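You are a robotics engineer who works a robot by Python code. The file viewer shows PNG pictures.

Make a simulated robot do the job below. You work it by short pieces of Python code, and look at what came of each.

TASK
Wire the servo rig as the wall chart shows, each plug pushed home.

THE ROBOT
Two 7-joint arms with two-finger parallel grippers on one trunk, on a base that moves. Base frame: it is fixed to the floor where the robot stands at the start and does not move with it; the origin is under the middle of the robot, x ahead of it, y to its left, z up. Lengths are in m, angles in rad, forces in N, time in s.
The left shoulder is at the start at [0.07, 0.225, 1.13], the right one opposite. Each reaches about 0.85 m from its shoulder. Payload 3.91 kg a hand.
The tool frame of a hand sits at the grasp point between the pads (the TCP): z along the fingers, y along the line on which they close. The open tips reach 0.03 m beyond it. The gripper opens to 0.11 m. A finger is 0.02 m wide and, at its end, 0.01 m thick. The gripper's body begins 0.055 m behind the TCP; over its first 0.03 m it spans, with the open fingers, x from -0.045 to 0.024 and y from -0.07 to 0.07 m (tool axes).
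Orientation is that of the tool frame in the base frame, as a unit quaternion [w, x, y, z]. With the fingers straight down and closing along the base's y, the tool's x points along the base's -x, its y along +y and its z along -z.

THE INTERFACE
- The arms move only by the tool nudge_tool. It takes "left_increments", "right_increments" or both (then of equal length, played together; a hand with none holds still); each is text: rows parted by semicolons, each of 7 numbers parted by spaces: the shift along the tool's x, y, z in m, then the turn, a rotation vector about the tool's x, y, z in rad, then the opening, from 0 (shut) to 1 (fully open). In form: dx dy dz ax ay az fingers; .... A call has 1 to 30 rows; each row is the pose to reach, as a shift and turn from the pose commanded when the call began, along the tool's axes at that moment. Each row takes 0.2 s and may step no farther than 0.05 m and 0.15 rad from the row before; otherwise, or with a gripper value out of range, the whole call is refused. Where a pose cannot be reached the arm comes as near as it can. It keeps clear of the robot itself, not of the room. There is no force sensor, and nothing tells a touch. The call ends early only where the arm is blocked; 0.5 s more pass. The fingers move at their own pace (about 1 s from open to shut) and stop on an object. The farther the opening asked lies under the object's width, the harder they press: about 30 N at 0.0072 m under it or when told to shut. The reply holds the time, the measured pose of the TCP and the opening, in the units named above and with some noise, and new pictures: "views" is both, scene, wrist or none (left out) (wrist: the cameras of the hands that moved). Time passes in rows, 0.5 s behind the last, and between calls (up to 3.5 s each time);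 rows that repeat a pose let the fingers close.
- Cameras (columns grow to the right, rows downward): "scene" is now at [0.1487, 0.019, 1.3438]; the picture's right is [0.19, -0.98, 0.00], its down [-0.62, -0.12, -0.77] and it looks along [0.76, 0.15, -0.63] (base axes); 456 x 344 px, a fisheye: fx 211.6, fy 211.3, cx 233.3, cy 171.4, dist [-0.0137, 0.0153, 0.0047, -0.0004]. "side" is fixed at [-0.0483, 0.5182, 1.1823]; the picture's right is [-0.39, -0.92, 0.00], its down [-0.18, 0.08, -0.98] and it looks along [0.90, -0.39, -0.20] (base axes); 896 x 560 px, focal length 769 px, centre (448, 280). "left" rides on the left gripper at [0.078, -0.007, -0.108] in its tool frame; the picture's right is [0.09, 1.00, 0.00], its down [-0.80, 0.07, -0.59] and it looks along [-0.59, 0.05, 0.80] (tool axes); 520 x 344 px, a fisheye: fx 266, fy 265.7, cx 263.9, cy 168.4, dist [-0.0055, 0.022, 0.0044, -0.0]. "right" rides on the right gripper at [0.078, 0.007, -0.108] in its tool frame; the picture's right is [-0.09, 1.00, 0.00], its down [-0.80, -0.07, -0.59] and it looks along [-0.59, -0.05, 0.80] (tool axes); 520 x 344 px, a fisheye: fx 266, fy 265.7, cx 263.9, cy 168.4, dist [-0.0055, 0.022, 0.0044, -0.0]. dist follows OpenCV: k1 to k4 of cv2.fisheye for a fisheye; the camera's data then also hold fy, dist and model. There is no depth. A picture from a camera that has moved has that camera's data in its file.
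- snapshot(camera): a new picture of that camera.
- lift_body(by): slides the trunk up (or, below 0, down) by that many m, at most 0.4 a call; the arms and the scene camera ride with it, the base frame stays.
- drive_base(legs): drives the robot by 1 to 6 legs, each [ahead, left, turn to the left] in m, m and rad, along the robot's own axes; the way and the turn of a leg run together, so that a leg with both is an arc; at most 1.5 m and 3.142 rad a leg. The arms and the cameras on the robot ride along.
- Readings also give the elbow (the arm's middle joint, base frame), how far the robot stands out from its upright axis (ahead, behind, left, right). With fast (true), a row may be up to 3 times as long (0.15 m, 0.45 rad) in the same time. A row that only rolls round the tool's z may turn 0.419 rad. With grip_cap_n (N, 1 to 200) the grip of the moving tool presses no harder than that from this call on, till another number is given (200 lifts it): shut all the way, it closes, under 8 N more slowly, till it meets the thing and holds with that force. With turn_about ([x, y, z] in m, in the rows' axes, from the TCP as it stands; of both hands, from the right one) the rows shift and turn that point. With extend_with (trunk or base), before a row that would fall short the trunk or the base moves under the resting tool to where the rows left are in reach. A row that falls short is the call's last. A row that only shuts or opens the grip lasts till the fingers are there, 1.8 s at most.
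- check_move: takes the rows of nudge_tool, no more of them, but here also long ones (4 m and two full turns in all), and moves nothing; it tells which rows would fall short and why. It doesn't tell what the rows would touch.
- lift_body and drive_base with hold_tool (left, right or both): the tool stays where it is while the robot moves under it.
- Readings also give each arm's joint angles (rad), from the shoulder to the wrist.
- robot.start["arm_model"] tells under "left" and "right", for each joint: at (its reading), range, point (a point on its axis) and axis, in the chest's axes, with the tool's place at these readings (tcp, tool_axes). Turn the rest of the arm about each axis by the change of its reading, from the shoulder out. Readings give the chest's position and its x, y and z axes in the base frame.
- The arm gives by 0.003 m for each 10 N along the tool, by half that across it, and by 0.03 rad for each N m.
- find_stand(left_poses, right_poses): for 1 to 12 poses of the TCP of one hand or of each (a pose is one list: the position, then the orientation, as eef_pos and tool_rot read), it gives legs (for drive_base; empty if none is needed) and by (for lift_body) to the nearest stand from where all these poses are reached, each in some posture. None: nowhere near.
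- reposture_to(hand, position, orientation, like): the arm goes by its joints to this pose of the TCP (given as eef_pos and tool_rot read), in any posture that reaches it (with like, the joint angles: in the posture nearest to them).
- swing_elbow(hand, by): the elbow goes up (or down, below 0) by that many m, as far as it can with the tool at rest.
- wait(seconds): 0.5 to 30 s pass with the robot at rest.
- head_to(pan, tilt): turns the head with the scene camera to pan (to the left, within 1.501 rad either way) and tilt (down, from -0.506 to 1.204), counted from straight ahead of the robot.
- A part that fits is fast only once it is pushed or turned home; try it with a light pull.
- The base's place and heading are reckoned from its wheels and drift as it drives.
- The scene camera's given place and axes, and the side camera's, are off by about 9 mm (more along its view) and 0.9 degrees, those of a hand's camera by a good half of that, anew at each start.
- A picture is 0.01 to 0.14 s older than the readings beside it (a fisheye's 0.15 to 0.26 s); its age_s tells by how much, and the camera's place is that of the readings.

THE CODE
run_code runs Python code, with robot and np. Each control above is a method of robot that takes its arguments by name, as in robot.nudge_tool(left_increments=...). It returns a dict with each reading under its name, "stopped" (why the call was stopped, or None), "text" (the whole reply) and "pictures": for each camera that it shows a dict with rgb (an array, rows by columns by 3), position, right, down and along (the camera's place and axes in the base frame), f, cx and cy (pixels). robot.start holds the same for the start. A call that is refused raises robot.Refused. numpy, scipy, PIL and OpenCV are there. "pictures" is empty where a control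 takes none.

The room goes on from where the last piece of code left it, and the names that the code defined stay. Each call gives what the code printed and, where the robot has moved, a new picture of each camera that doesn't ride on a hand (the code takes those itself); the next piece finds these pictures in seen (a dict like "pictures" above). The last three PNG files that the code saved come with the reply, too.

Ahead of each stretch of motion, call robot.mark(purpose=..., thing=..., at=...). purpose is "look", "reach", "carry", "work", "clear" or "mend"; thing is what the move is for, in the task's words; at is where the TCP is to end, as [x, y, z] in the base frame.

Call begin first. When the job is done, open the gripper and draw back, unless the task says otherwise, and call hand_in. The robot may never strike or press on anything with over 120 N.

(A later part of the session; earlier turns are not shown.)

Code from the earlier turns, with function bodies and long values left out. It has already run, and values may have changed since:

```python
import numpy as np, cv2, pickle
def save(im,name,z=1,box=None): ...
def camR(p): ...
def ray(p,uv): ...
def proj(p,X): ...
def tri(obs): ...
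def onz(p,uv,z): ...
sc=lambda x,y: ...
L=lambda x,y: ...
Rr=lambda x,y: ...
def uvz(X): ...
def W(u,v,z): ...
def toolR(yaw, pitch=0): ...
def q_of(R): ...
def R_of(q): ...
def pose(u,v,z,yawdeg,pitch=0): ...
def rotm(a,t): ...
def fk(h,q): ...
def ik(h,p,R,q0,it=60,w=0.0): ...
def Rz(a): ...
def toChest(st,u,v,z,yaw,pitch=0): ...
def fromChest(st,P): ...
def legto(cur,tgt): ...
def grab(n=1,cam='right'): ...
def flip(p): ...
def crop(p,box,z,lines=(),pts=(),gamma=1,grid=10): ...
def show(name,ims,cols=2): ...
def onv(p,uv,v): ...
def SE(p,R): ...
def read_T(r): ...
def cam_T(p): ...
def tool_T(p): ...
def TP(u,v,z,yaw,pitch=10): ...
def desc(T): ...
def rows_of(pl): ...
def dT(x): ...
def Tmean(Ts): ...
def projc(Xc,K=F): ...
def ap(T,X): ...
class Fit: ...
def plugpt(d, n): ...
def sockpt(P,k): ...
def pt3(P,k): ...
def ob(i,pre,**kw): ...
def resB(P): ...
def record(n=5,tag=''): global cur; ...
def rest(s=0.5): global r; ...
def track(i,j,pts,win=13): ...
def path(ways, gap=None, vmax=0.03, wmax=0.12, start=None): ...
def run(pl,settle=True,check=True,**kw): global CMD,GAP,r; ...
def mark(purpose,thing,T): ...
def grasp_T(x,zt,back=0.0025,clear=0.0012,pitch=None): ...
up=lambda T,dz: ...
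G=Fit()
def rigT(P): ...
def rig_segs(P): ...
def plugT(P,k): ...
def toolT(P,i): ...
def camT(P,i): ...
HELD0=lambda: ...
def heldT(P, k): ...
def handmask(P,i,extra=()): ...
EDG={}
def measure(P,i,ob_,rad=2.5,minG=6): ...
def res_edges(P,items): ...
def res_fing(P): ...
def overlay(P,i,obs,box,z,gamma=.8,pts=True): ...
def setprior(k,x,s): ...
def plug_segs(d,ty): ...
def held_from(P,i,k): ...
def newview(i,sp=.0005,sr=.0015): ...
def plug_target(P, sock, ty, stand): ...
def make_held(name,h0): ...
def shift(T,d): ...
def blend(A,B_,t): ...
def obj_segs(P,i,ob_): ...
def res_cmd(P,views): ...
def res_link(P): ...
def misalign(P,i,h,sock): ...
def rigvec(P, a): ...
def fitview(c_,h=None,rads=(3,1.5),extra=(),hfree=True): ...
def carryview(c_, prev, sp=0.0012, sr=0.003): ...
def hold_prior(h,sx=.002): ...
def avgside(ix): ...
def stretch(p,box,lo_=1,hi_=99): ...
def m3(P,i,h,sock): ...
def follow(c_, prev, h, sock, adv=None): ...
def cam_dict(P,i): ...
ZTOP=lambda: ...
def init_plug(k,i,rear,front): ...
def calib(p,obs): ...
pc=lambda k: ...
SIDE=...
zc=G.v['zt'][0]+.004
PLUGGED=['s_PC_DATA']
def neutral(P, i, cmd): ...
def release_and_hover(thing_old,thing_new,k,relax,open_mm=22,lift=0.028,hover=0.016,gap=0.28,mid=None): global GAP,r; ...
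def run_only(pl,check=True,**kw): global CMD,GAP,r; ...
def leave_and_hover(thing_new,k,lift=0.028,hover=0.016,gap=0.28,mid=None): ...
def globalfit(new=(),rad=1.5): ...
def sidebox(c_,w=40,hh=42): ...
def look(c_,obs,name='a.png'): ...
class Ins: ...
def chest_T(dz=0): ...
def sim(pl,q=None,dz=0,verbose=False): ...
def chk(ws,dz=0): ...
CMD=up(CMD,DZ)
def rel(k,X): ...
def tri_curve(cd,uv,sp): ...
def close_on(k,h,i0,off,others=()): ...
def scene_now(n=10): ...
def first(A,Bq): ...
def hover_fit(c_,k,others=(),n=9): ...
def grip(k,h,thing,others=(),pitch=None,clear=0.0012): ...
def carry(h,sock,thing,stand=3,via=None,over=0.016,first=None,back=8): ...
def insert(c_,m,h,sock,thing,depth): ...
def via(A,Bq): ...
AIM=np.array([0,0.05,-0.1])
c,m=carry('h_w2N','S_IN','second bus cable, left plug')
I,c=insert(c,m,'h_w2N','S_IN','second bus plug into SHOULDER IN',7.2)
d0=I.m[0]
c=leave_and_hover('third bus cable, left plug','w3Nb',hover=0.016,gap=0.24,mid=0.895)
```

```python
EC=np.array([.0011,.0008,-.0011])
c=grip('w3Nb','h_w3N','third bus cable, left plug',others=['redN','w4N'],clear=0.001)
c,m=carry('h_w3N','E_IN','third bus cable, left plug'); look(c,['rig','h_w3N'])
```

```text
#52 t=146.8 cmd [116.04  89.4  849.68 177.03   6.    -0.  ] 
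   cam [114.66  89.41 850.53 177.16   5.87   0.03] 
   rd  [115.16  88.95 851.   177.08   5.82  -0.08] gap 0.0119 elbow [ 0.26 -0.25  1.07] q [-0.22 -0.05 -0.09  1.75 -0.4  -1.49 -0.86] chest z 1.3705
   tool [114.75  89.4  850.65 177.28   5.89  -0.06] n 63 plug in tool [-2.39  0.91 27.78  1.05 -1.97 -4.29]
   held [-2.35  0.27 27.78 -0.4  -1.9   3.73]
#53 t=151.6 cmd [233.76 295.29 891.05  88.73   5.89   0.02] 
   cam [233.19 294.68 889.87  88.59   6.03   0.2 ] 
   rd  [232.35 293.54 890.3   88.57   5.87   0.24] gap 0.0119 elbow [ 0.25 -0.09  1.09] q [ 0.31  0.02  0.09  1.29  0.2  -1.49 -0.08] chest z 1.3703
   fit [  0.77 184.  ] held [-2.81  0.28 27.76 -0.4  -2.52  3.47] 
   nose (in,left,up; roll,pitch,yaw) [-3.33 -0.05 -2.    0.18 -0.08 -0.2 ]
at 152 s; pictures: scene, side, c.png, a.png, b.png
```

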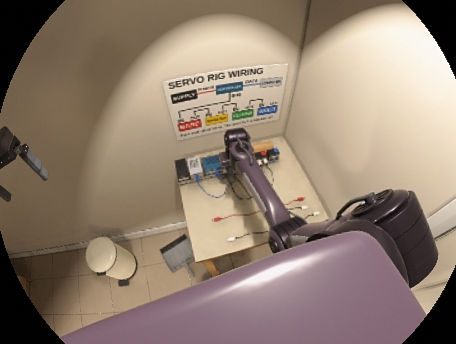

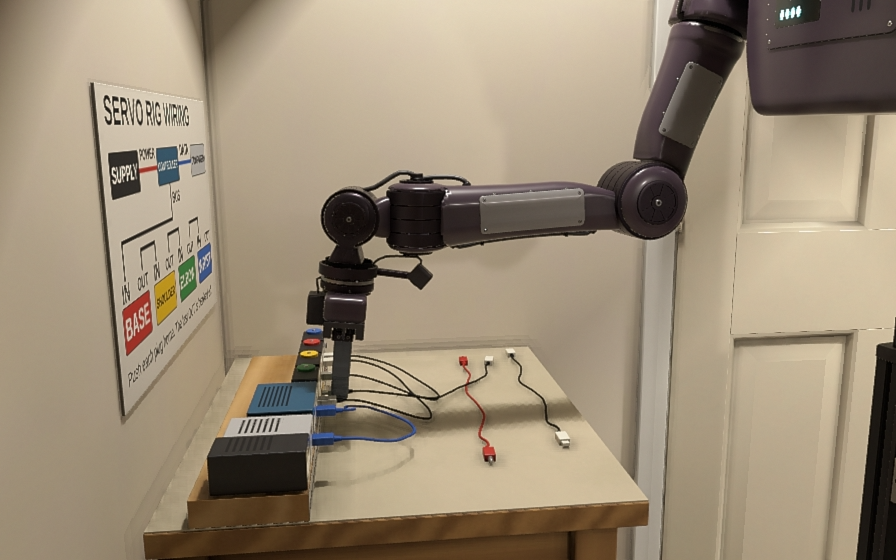

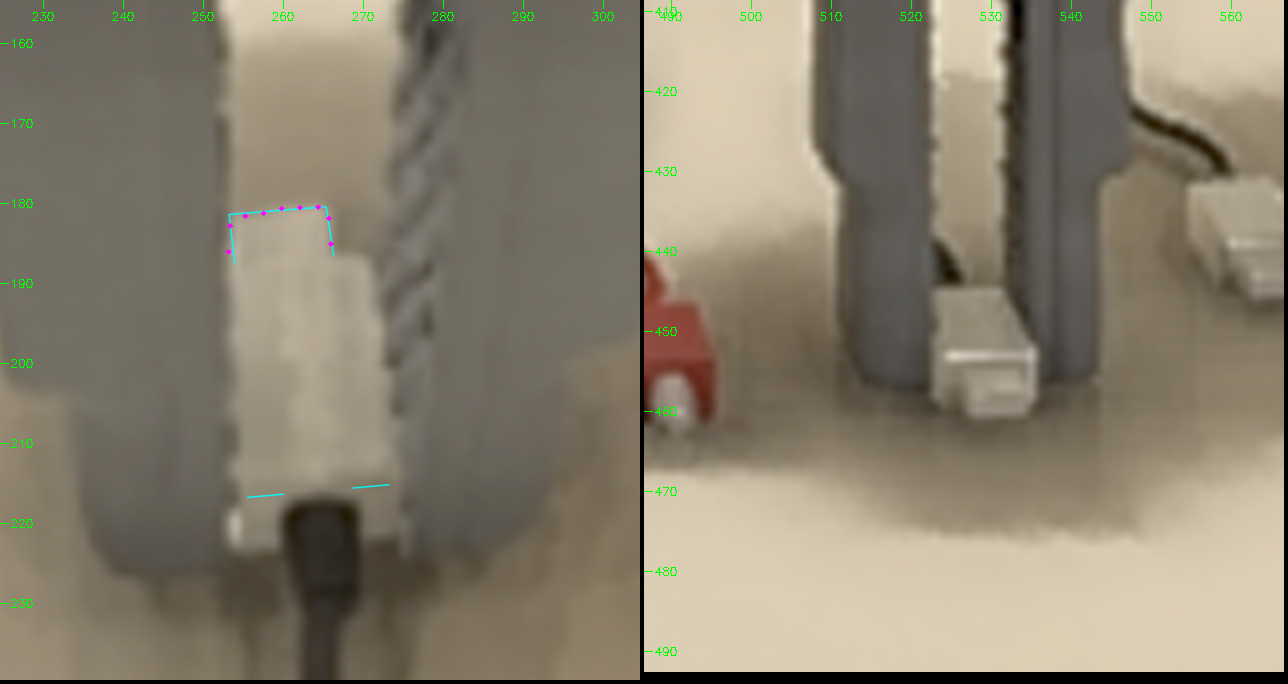

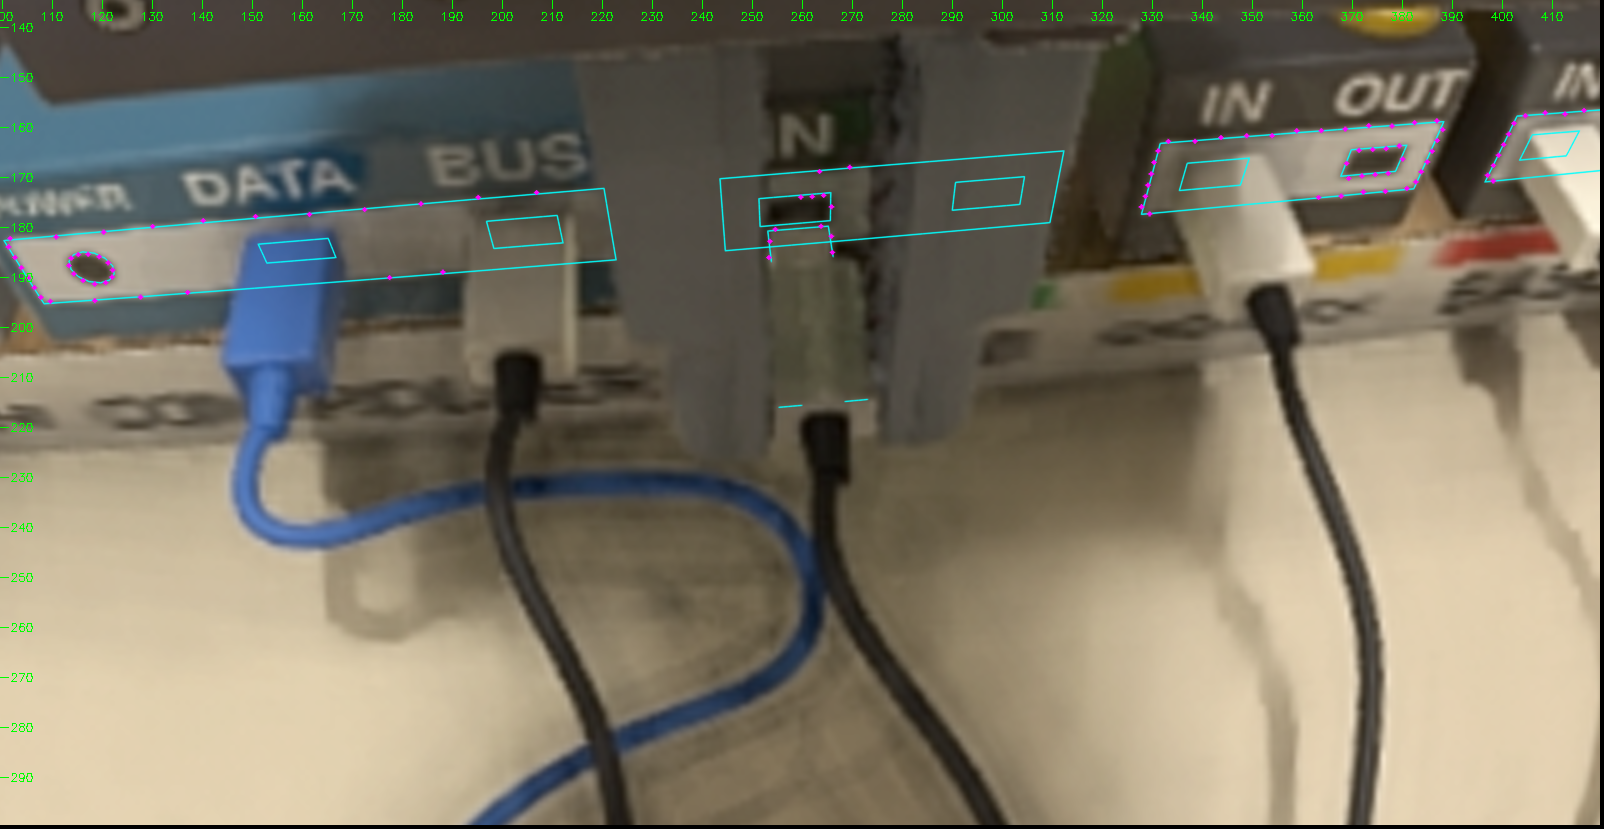

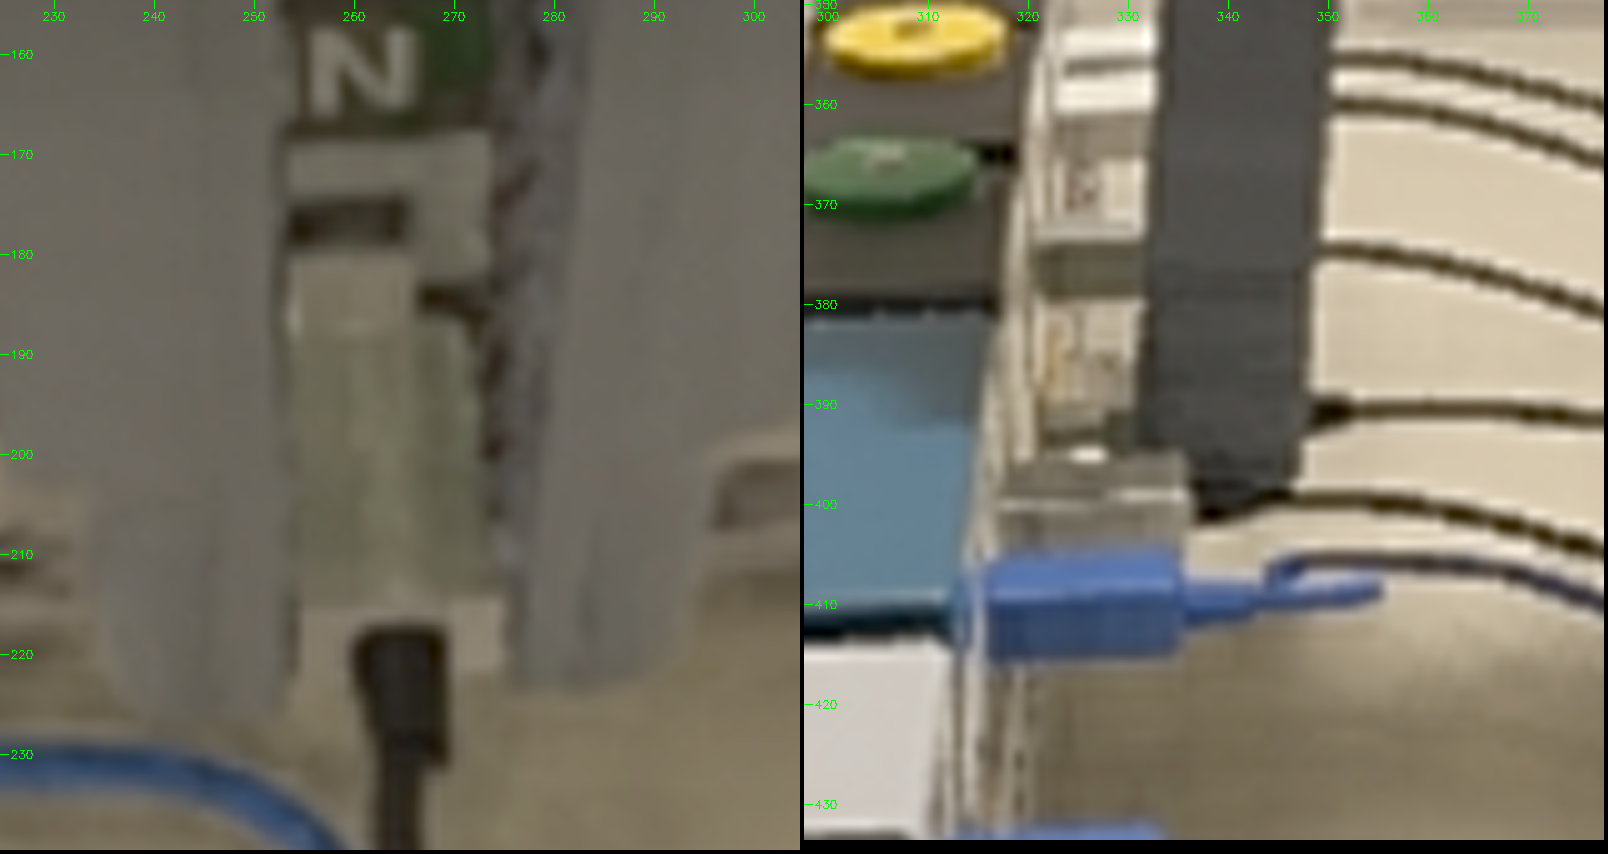

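```python
def insert(c_,m,h,sock,thing,depth,gain=0.7):
    def mk(c_,m):
        m2=m.copy(); m2[1:3]=AIM[1:3]+gain*(m[1:3]-AIM[1:3]); I=Ins(c_,m2,h,sock,thing); I.m=m; return I
    I=mk(c_,m)
    if max(abs(m[1]-AIM[1]),abs(m[2]-AIM[2]))>0.9:
        c_=I.go([(m[0]-1.2)/2,-1.2],adv=-1.2-m[0]); I=mk(c_,I.m); seq=[0,2,4,6]
    else: seq=[-1.2,0.3,2,4,6]
    c_=I.go(seq,adv=2.9-I.m[0])
    if I.m[0]>1.8: c_=I.go([6+(depth-.5)/3,6+2*(depth-.5)/3,depth+5.5],adv=depth-I.m[0])
    else: print('NOT IN')
    look(c_,['rig',h]); return I,c_
I,c=insert(c,m,'h_w3N','E_IN','third bus plug into ELBOW IN',7.2)
```

```text
#54 t=152.6 cmd [233.73 297.42 892.38  88.73   5.89   0.02] 
   cam [232.19 295.8  891.18  88.58   5.98   0.29] 
   rd  [232.1  295.86 892.1   88.57   5.87   0.24] gap 0.0119 elbow [ 0.25 -0.09  1.09] q [ 0.32  0.02  0.09  1.29  0.2  -1.5  -0.08] chest z 1.3703
   fit [  0.8 175. ] nose (in,left,up; roll,pitch,yaw) [-0.63  0.52  0.13  0.15 -0.08 -0.2 ]
   commanded in -1.2 lag -0.57
#55 t=154.3 cmd [234.18 304.04 892.22  88.73   5.89   0.02] 
   cam [231.86 301.19 892.12  88.58   5.49   0.27] 
   rd  [232.04 299.69 892.6   88.5    5.36   0.33] gap 0.0119 elbow [ 0.25 -0.08  1.09] q [ 0.34  0.02  0.09  1.25  0.2  -1.49 -0.08] chest z 1.37
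   fit [  0.76 170.  ] nose (in,left,up; roll,pitch,yaw) [ 3.05  0.37  0.1   0.12  0.45 -0.22]
   commanded in 6 lag 2.95
#56 t=155.7 cmd [234.3  310.74 892.22  88.73   5.89   0.02] 
   cam [232.87 305.43 892.75  88.76   5.22  -0.05] 
   rd  [232.34 303.73 892.3   88.81   5.16   0.04] gap 0.0119 elbow [ 0.25 -0.07  1.1 ] q [ 0.36  0.03  0.09  1.22  0.19 -1.49 -0.08] chest z 1.3697
   fit [  0.8 169. ] nose (in,left,up; roll,pitch,yaw) [ 7.36  0.26  0.03 -0.04  0.66  0.  ]
   commanded in 12.7 lag 5.34
at 156 s; pictures: scene, side, a.png, b.png
```

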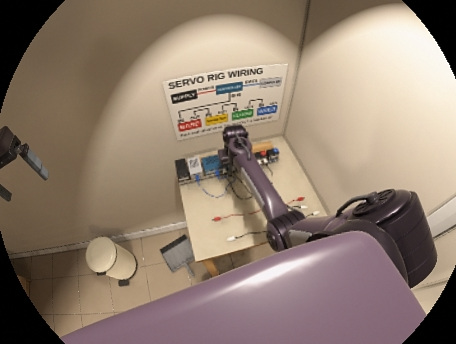

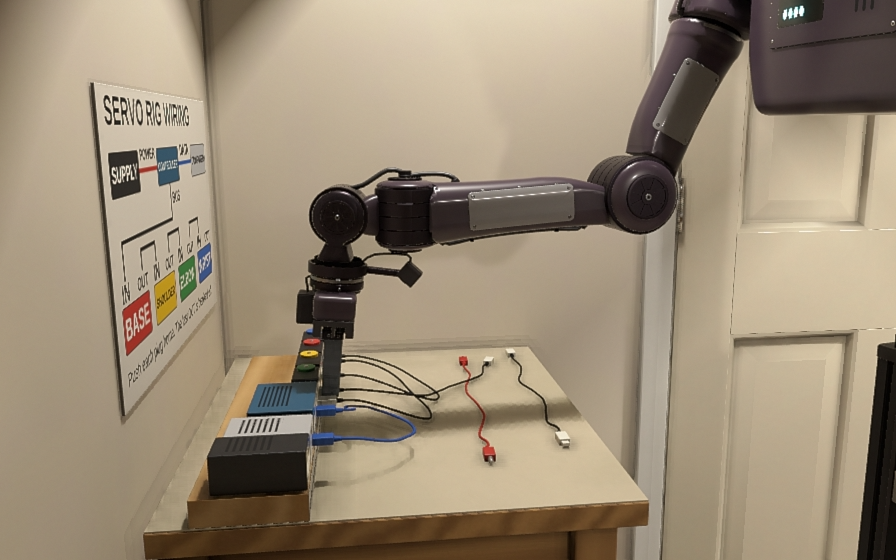

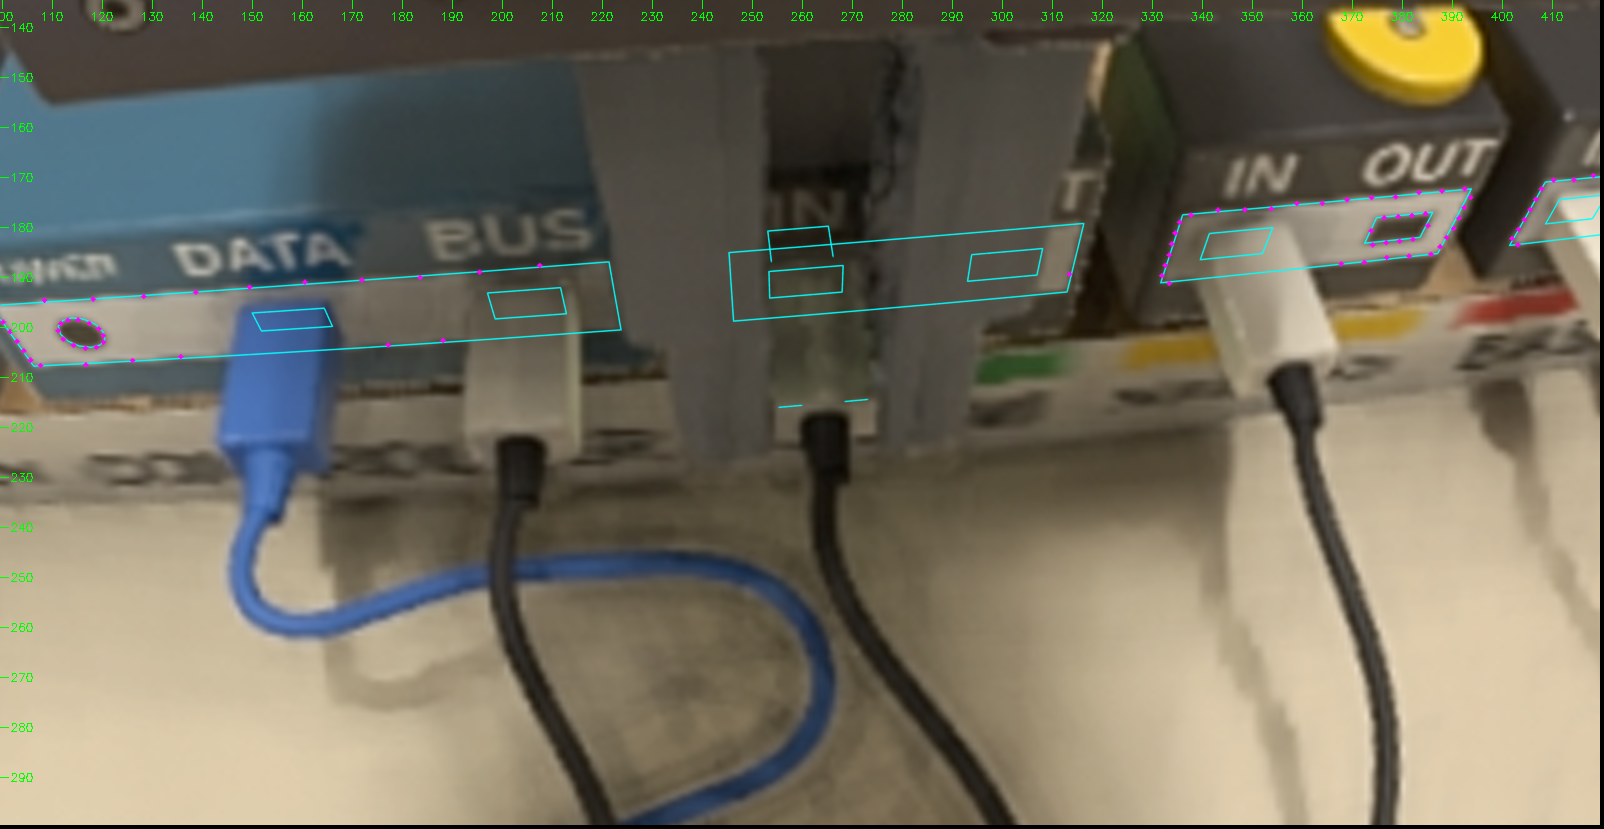

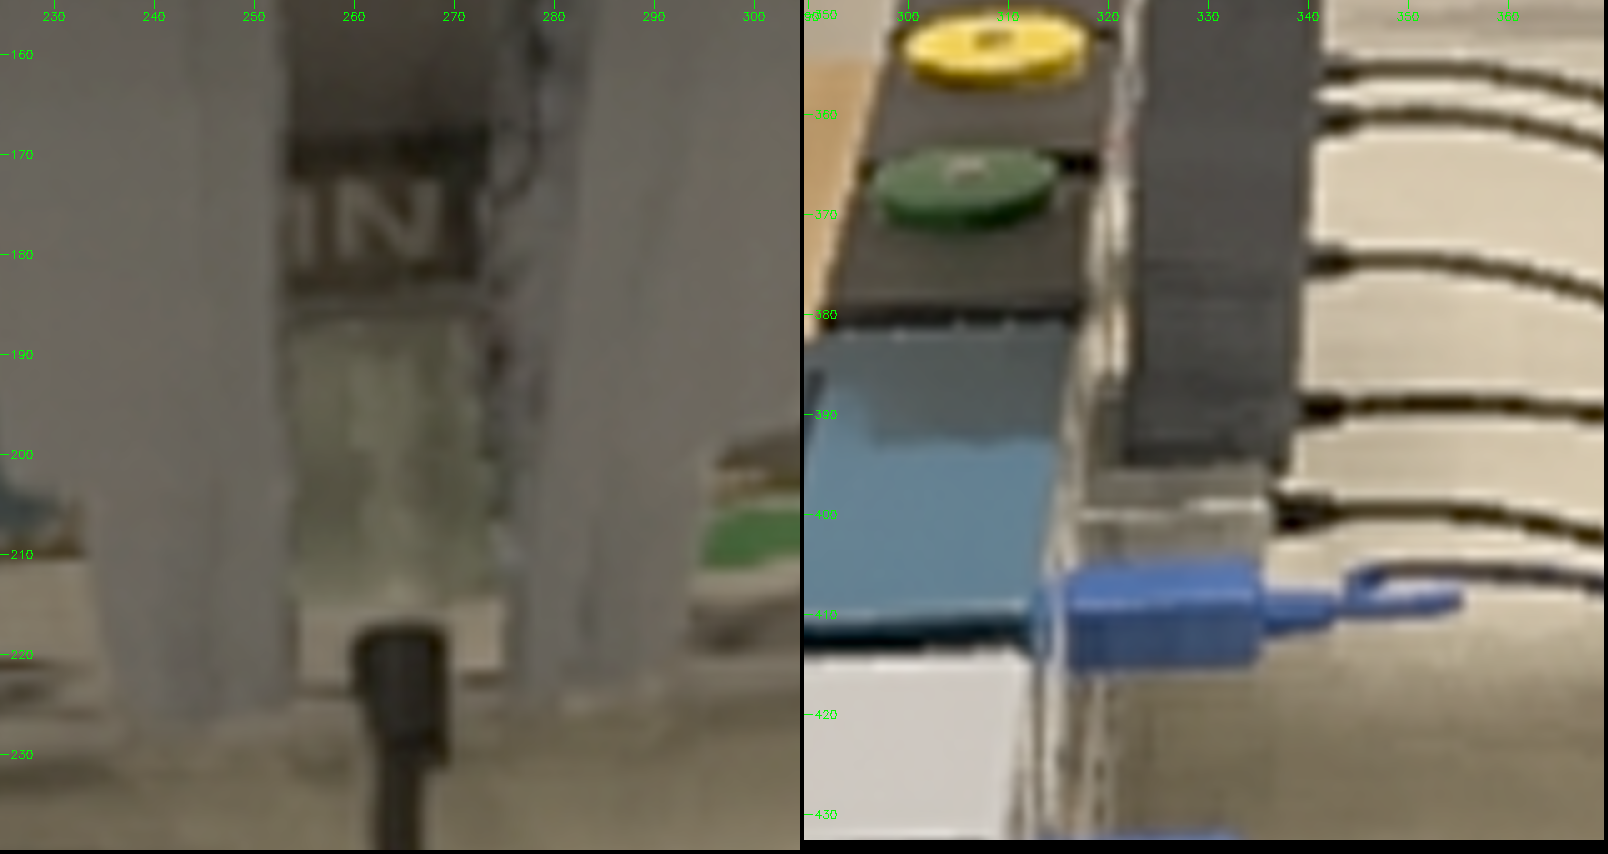

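```python
d0=I.m[0]; c=I.go([9,d0-1.2],adv=0); assert abs(I.m[0]-d0)<0.3
gs=scene_now(); show('a.png',[crop(gs,(240,165,330,240),9),crop(c['side'],(420,340,530,430),7)],2)
```

```text
#57 t=156.8 cmd [234.18 304.2  892.22  88.73   5.89   0.02] 
   cam [232.05 304.81 892.18  88.74   6.16   0.12] 
   rd  [232.35 303.32 892.    88.72   6.15   0.03] gap 0.0119 elbow [ 0.25 -0.08  1.09] q [ 0.34  0.02  0.09  1.26  0.2  -1.48 -0.08] chest z 1.3698
   fit [  0.81 170.  ] nose (in,left,up; roll,pitch,yaw) [ 7.36  0.27  0.13  0.02 -0.27 -0.05]
   commanded in 6.16 lag -1.2
at 157 s; pictures: scene, side, a.png
```

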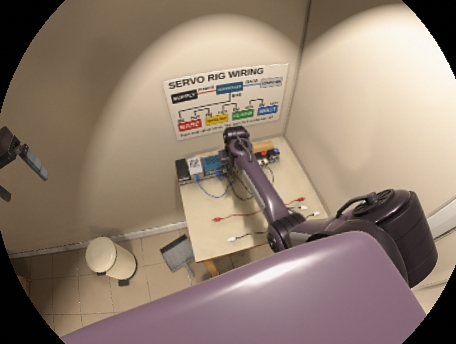

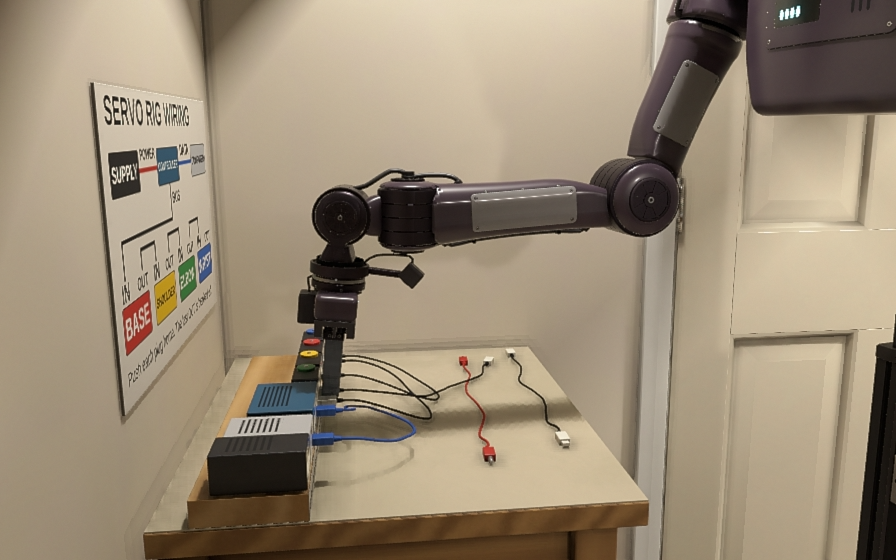

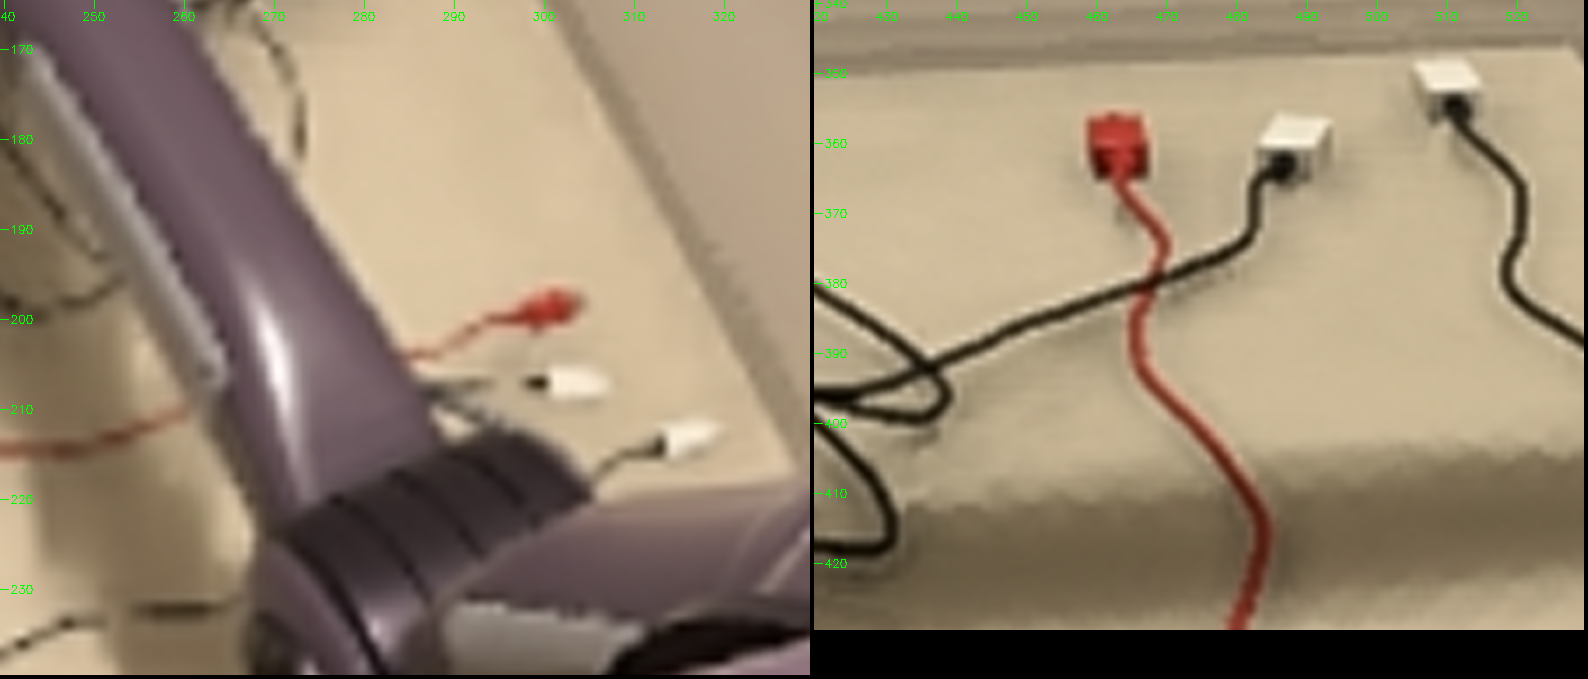

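```python
a=onz(SIDE,(487,360.2),ZTOP()); b=onz(SIDE,(489.2,356.3),ZTOP()); print(a,b,np.degrees(np.arctan2(*(b-a)[[1,0]])),onz(gs,(303.5,207.2),zc))
G.add('w3Fb',[*((a+b)/2)[:2],np.radians(-21)],[.004,.003,.3])
I.release(20)
c=leave_and_hover('third bus cable, right plug','w3Fb',hover=0.016,gap=0.25,mid=0.895)
hover_fit(c,'w3Fb',others=['redF','w4F'])
```

```text
[0.4407 0.0737 0.8272] [0.4601 0.0666 0.8272] -20.144334520186938 [0.4535 0.07   0.8235]
   gap 0.0199
#58 t=163.5 cmd [446.18  72.75 867.07 -21.     6.     0.  ] 
   cam [445.77  71.55 867.3  -20.9    5.85   0.07] 
   rd  [444.34  71.33 866.3  -20.77   5.65   0.07] gap 0.0279 elbow [ 0.29 -0.23  1.07] q [-0.17  0.04  0.42  1.71  0.99 -1.58  0.72] chest z 1.3695
   view [0, 32, 7] tool [446.31  72.01 865.87 -20.82   5.74   0.09] plug [451.8  70.5] -22.1 n 36 rms 0.97
at 164 s; pictures: scene, side, a.png, b.png
```

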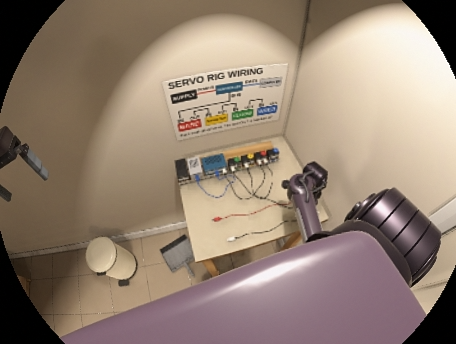

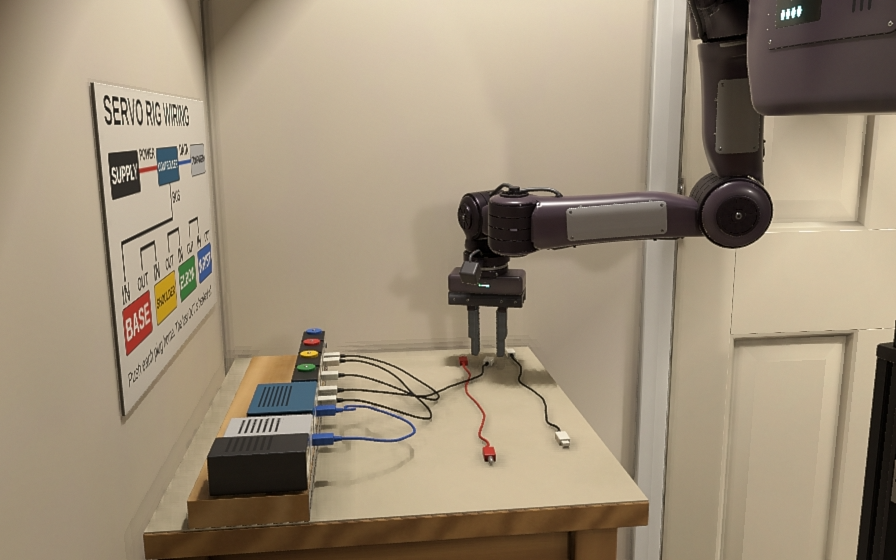

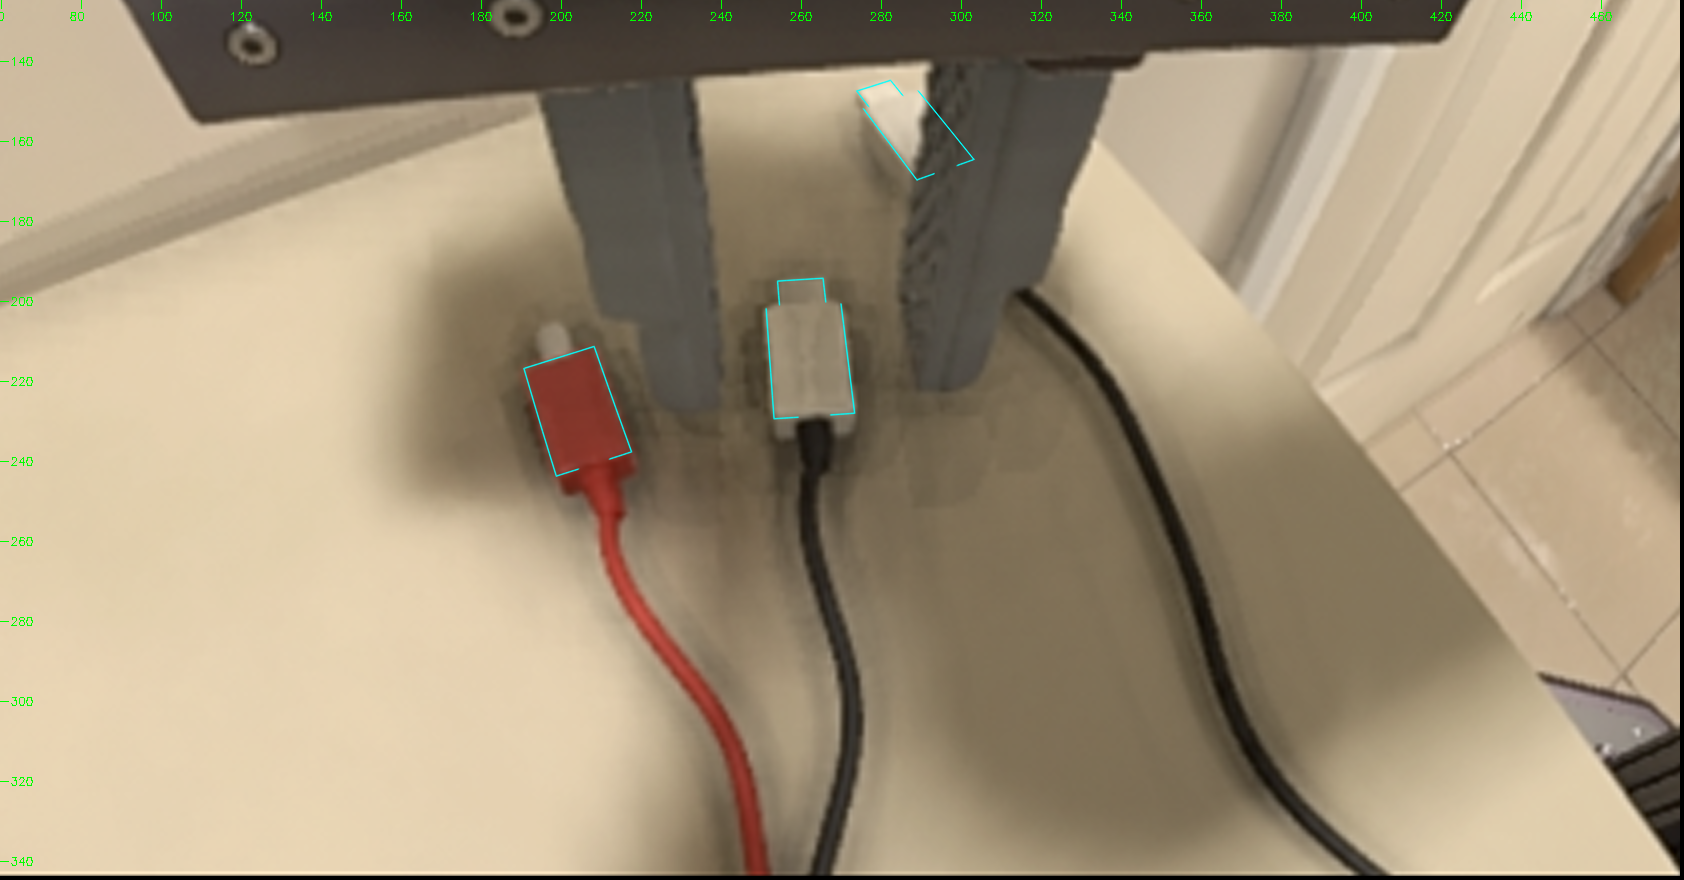

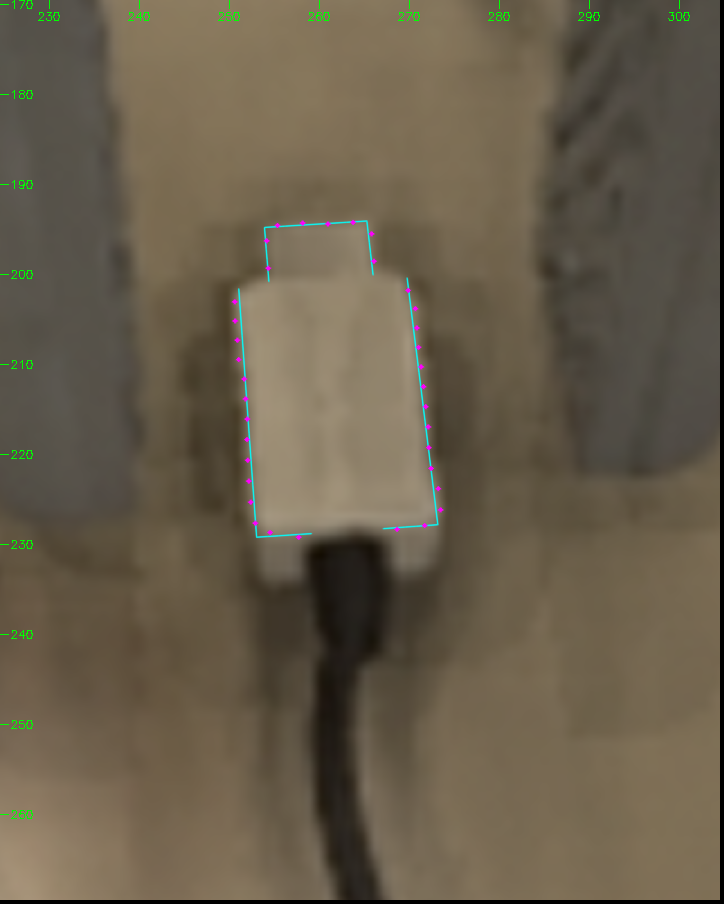

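```python
def close_on(k,h,i0,off,others=()):
    c_=run([(CMD,0.0)],check=False); i=c_['i']; c_['occ']=list(PLUGGED); carryview(c_,i0)
    its=[(i,'rig')]+[(i,o) for o in others]; Tp=shift(c_['cmd'],-off)
    for rad in(2.5,1.5):
        for it in its: measure(G.v,*it,rad=rad)
        e=G.solve(lambda P:np.r_[np.concatenate([res_edges(P,[a])*(1 if a[1]=='rig' else .5) for a in its if len(EDG[a])]+[[]]),(toolT(P,i)[:3,3]-Tp[:3,3])/.0007],keys=['v%d'%i],nfev=10)
    h0=held_from(G.v,i,k); print('   tool',desc(toolT(G.v,i)),'n',len(e),'plug in tool',(h0*1000).round(2))
    h0[1]=0.0002; h0[3]=0; h0[5]=0.002; G.add(h,h0,[.001,.0002,.0001,.004,.004,.006]); measure(G.v,i,h,1.8,minG=4); G.solve(lambda P:res_edges(P,[(i,h)]),keys=[h]); print('   held',(G.v[h]*1000).round(2))
    G.add(h,G.v[h].copy(),[.0002,.0002,.0001,.004,.004,.006])
    show('c.png',[overlay(G.v,i,[h],(225,155,305,240),8,gamma=.6),crop(c_['side'],sidebox(c_),8,gamma=.7)])
    assert 0.010<c_['gap']<0.014
    return c_
def grip(k,h,thing,others=(),pitch=None,clear=0.0011):
    i0=cur['i']; off=0.5*(CMD[:3,3]-toolT(G.v,i0)[:3,3])+0.5*np.array([.001,.0009,-.0006])
    Tg=shift(grasp_T(G.v[k],G.v['zt'][0],pitch=pitch,clear=clear),off); mark('reach',thing,Tg)
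    run_only(path([up(Tg,0.009),Tg],vmax=0.008))
    return close_on(k,h,i0,off,others)
EC=np.array([.0013,.0008,-.0006]); AIM=np.array([0,0.1,-0.05])
c=grip('w3Fb','h_w3F','third bus cable, right plug',others=['redF','w4F'])
def via(A,Bq):
    w=blend(A,Bq,.9); w[:3,3]=[Bq[0,3]+.006,0.255,Bq[2,3]+0.018]; return [w]
c,m=carry('h_w3F','S_OUT','third bus cable, right plug',via=via); look(c,['rig','h_w3F'])
```

```text
#59 t=165.9 cmd [447.28  73.33 851.67 -22.1    6.     0.  ] 
   cam [445.22  72.64 851.72 -21.79   5.98  -0.1 ] 
   rd  [444.98  72.34 852.6  -21.97   5.83  -0.05] gap 0.0116 elbow [ 0.28 -0.22  1.07] q [-0.14  0.    0.46  1.66  0.97 -1.52  0.71] chest z 1.3695
   tool [445.39  72.64 851.53 -21.88   5.9   -0.09] n 39 plug in tool [-3.8   0.45 28.81  1.53 -1.73 -3.94]
   held [-4.3   0.2  28.8  -0.11 -2.61  1.84]
#60 t=171.0 cmd [318.76 291.7  892.42  88.84   5.85   0.01] 
   cam [318.23 292.25 891.96  88.85   5.74  -0.04] 
   rd  [317.09 291.5  892.6   88.87   5.76  -0.12] gap 0.0116 elbow [ 0.27 -0.09  1.09] q [ 0.3   0.07  0.28  1.3   0.14 -1.51 -0.22] chest z 1.3693
   fit [  0.63 153.  ] held [-4.35  0.22 28.79  0.   -2.85  1.71] 
   nose (in,left,up; roll,pitch,yaw) [-2.81 -0.56 -0.12 -0.16  0.08 -0.06]
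at 171 s; pictures: scene, side, c.png, a.png, b.png
```

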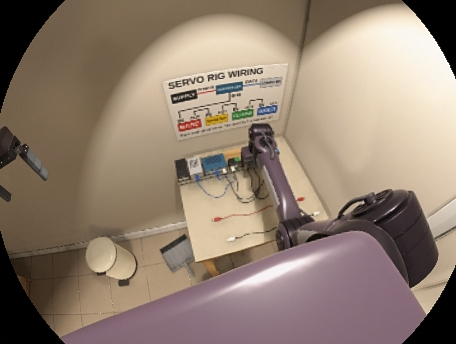

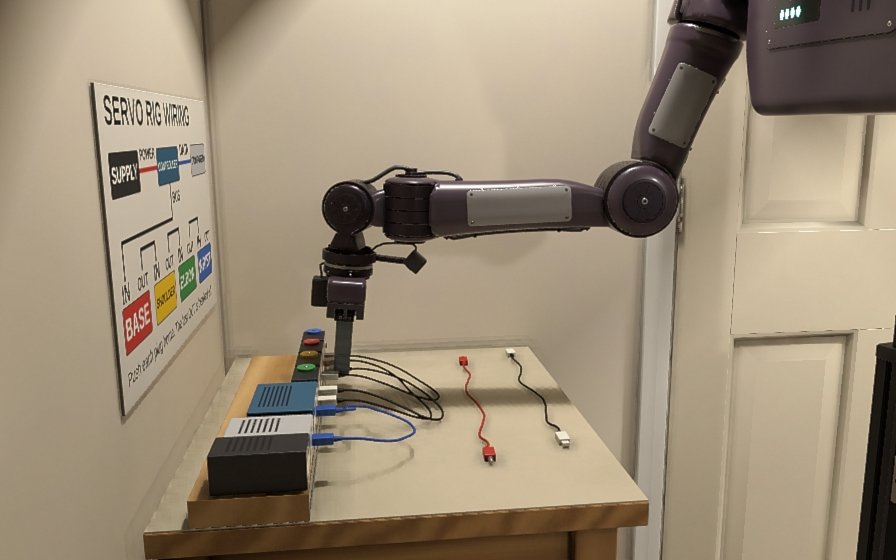

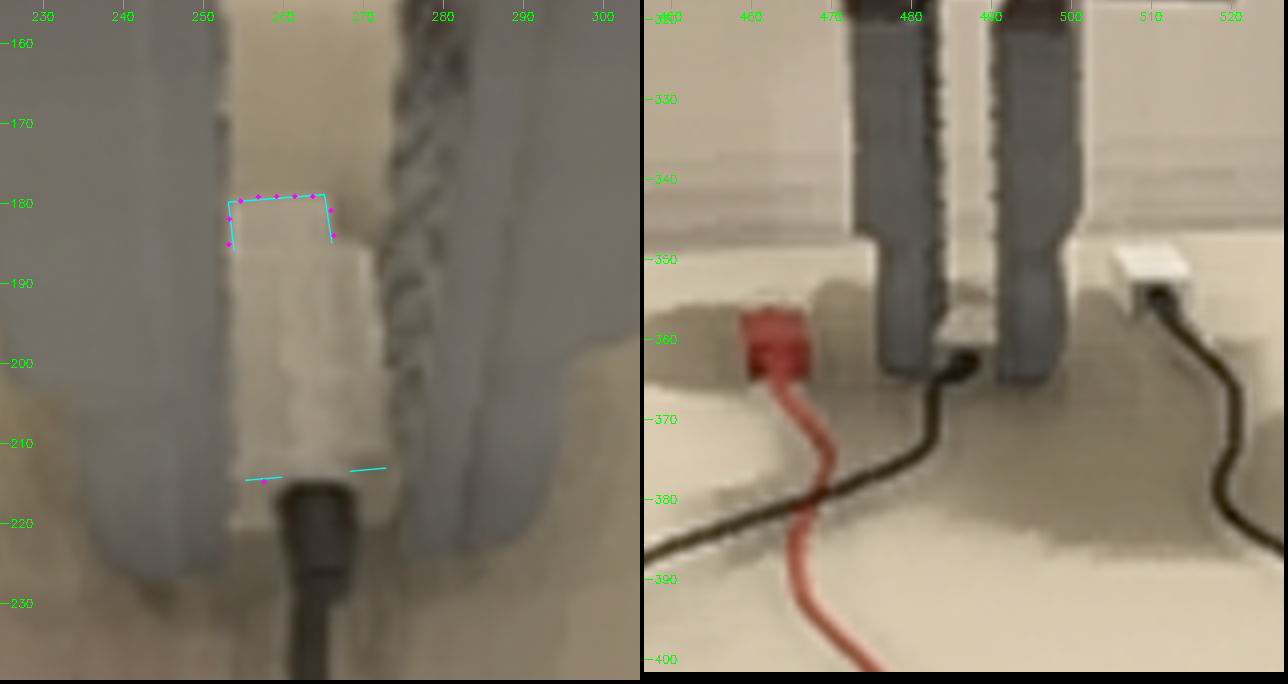

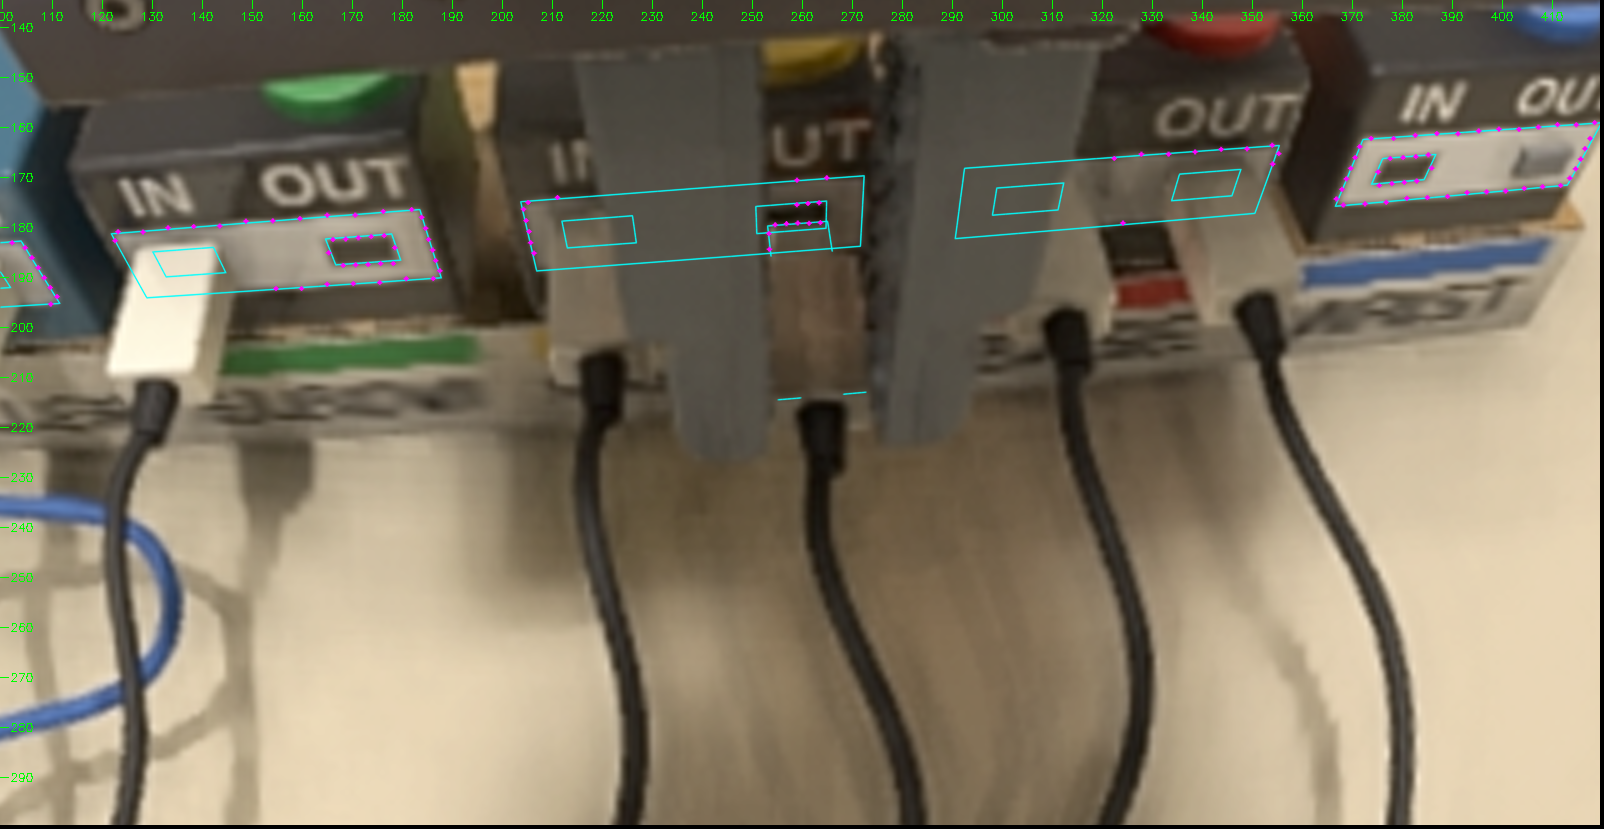

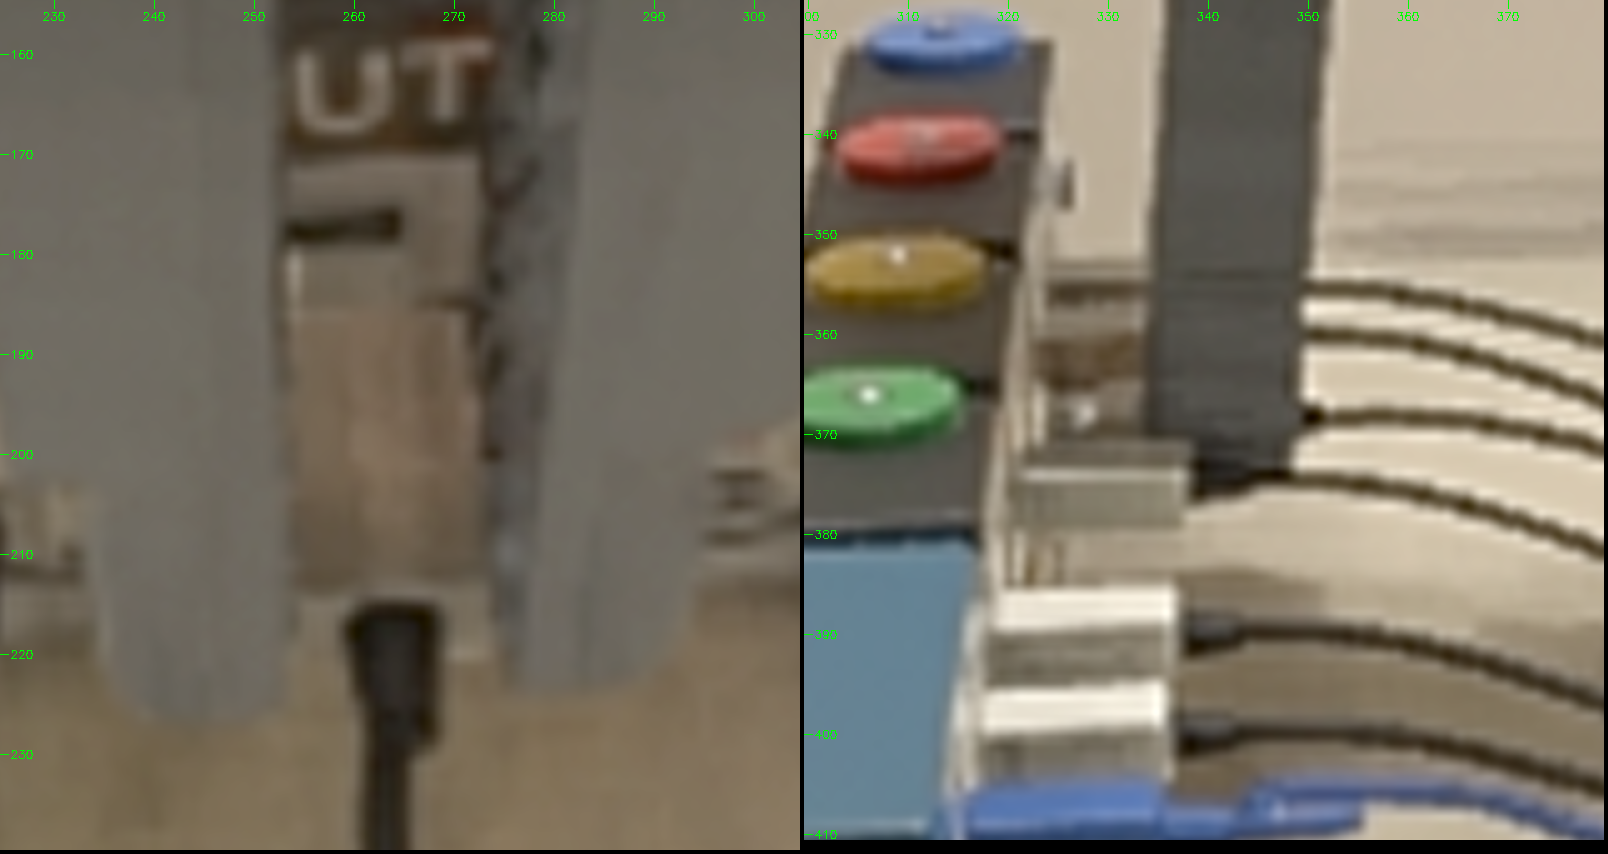

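```python
I,c=insert(c,m,'h_w3F','S_OUT','third bus plug into SHOULDER OUT',7.2)
```

```text
#61 t=172.8 cmd [318.46 300.52 892.47  88.84   5.85   0.01] 
   cam [317.17 298.05 893.9   88.88   5.33   0.06] 
   rd  [317.01 297.2  892.8   88.97   5.25  -0.03] gap 0.0116 elbow [ 0.27 -0.08  1.09] q [ 0.33  0.08  0.27  1.26  0.14 -1.5  -0.22] chest z 1.3698
   fit [  0.64 140.  ] nose (in,left,up; roll,pitch,yaw) [ 2.85  0.11  0.34 -0.12  0.53 -0.05]
   commanded in 6 lag 3.15
#62 t=174.1 cmd [318.58 307.22 892.47  88.84   5.85   0.01] 
   cam [318.1  302.06 891.87  88.81   5.03  -0.09] 
   rd  [316.69 300.85 893.1   88.8    5.02  -0.14] gap 0.0116 elbow [ 0.27 -0.07  1.09] q [ 0.35  0.08  0.26  1.23  0.14 -1.5  -0.22] chest z 1.3702
   fit [  0.73 139.  ] nose (in,left,up; roll,pitch,yaw) [ 6.64  0.23  0.29 -0.22  0.71 -0.06]
   commanded in 12.7 lag 6.06
at 174 s; pictures: scene, side, a.png, b.png
```

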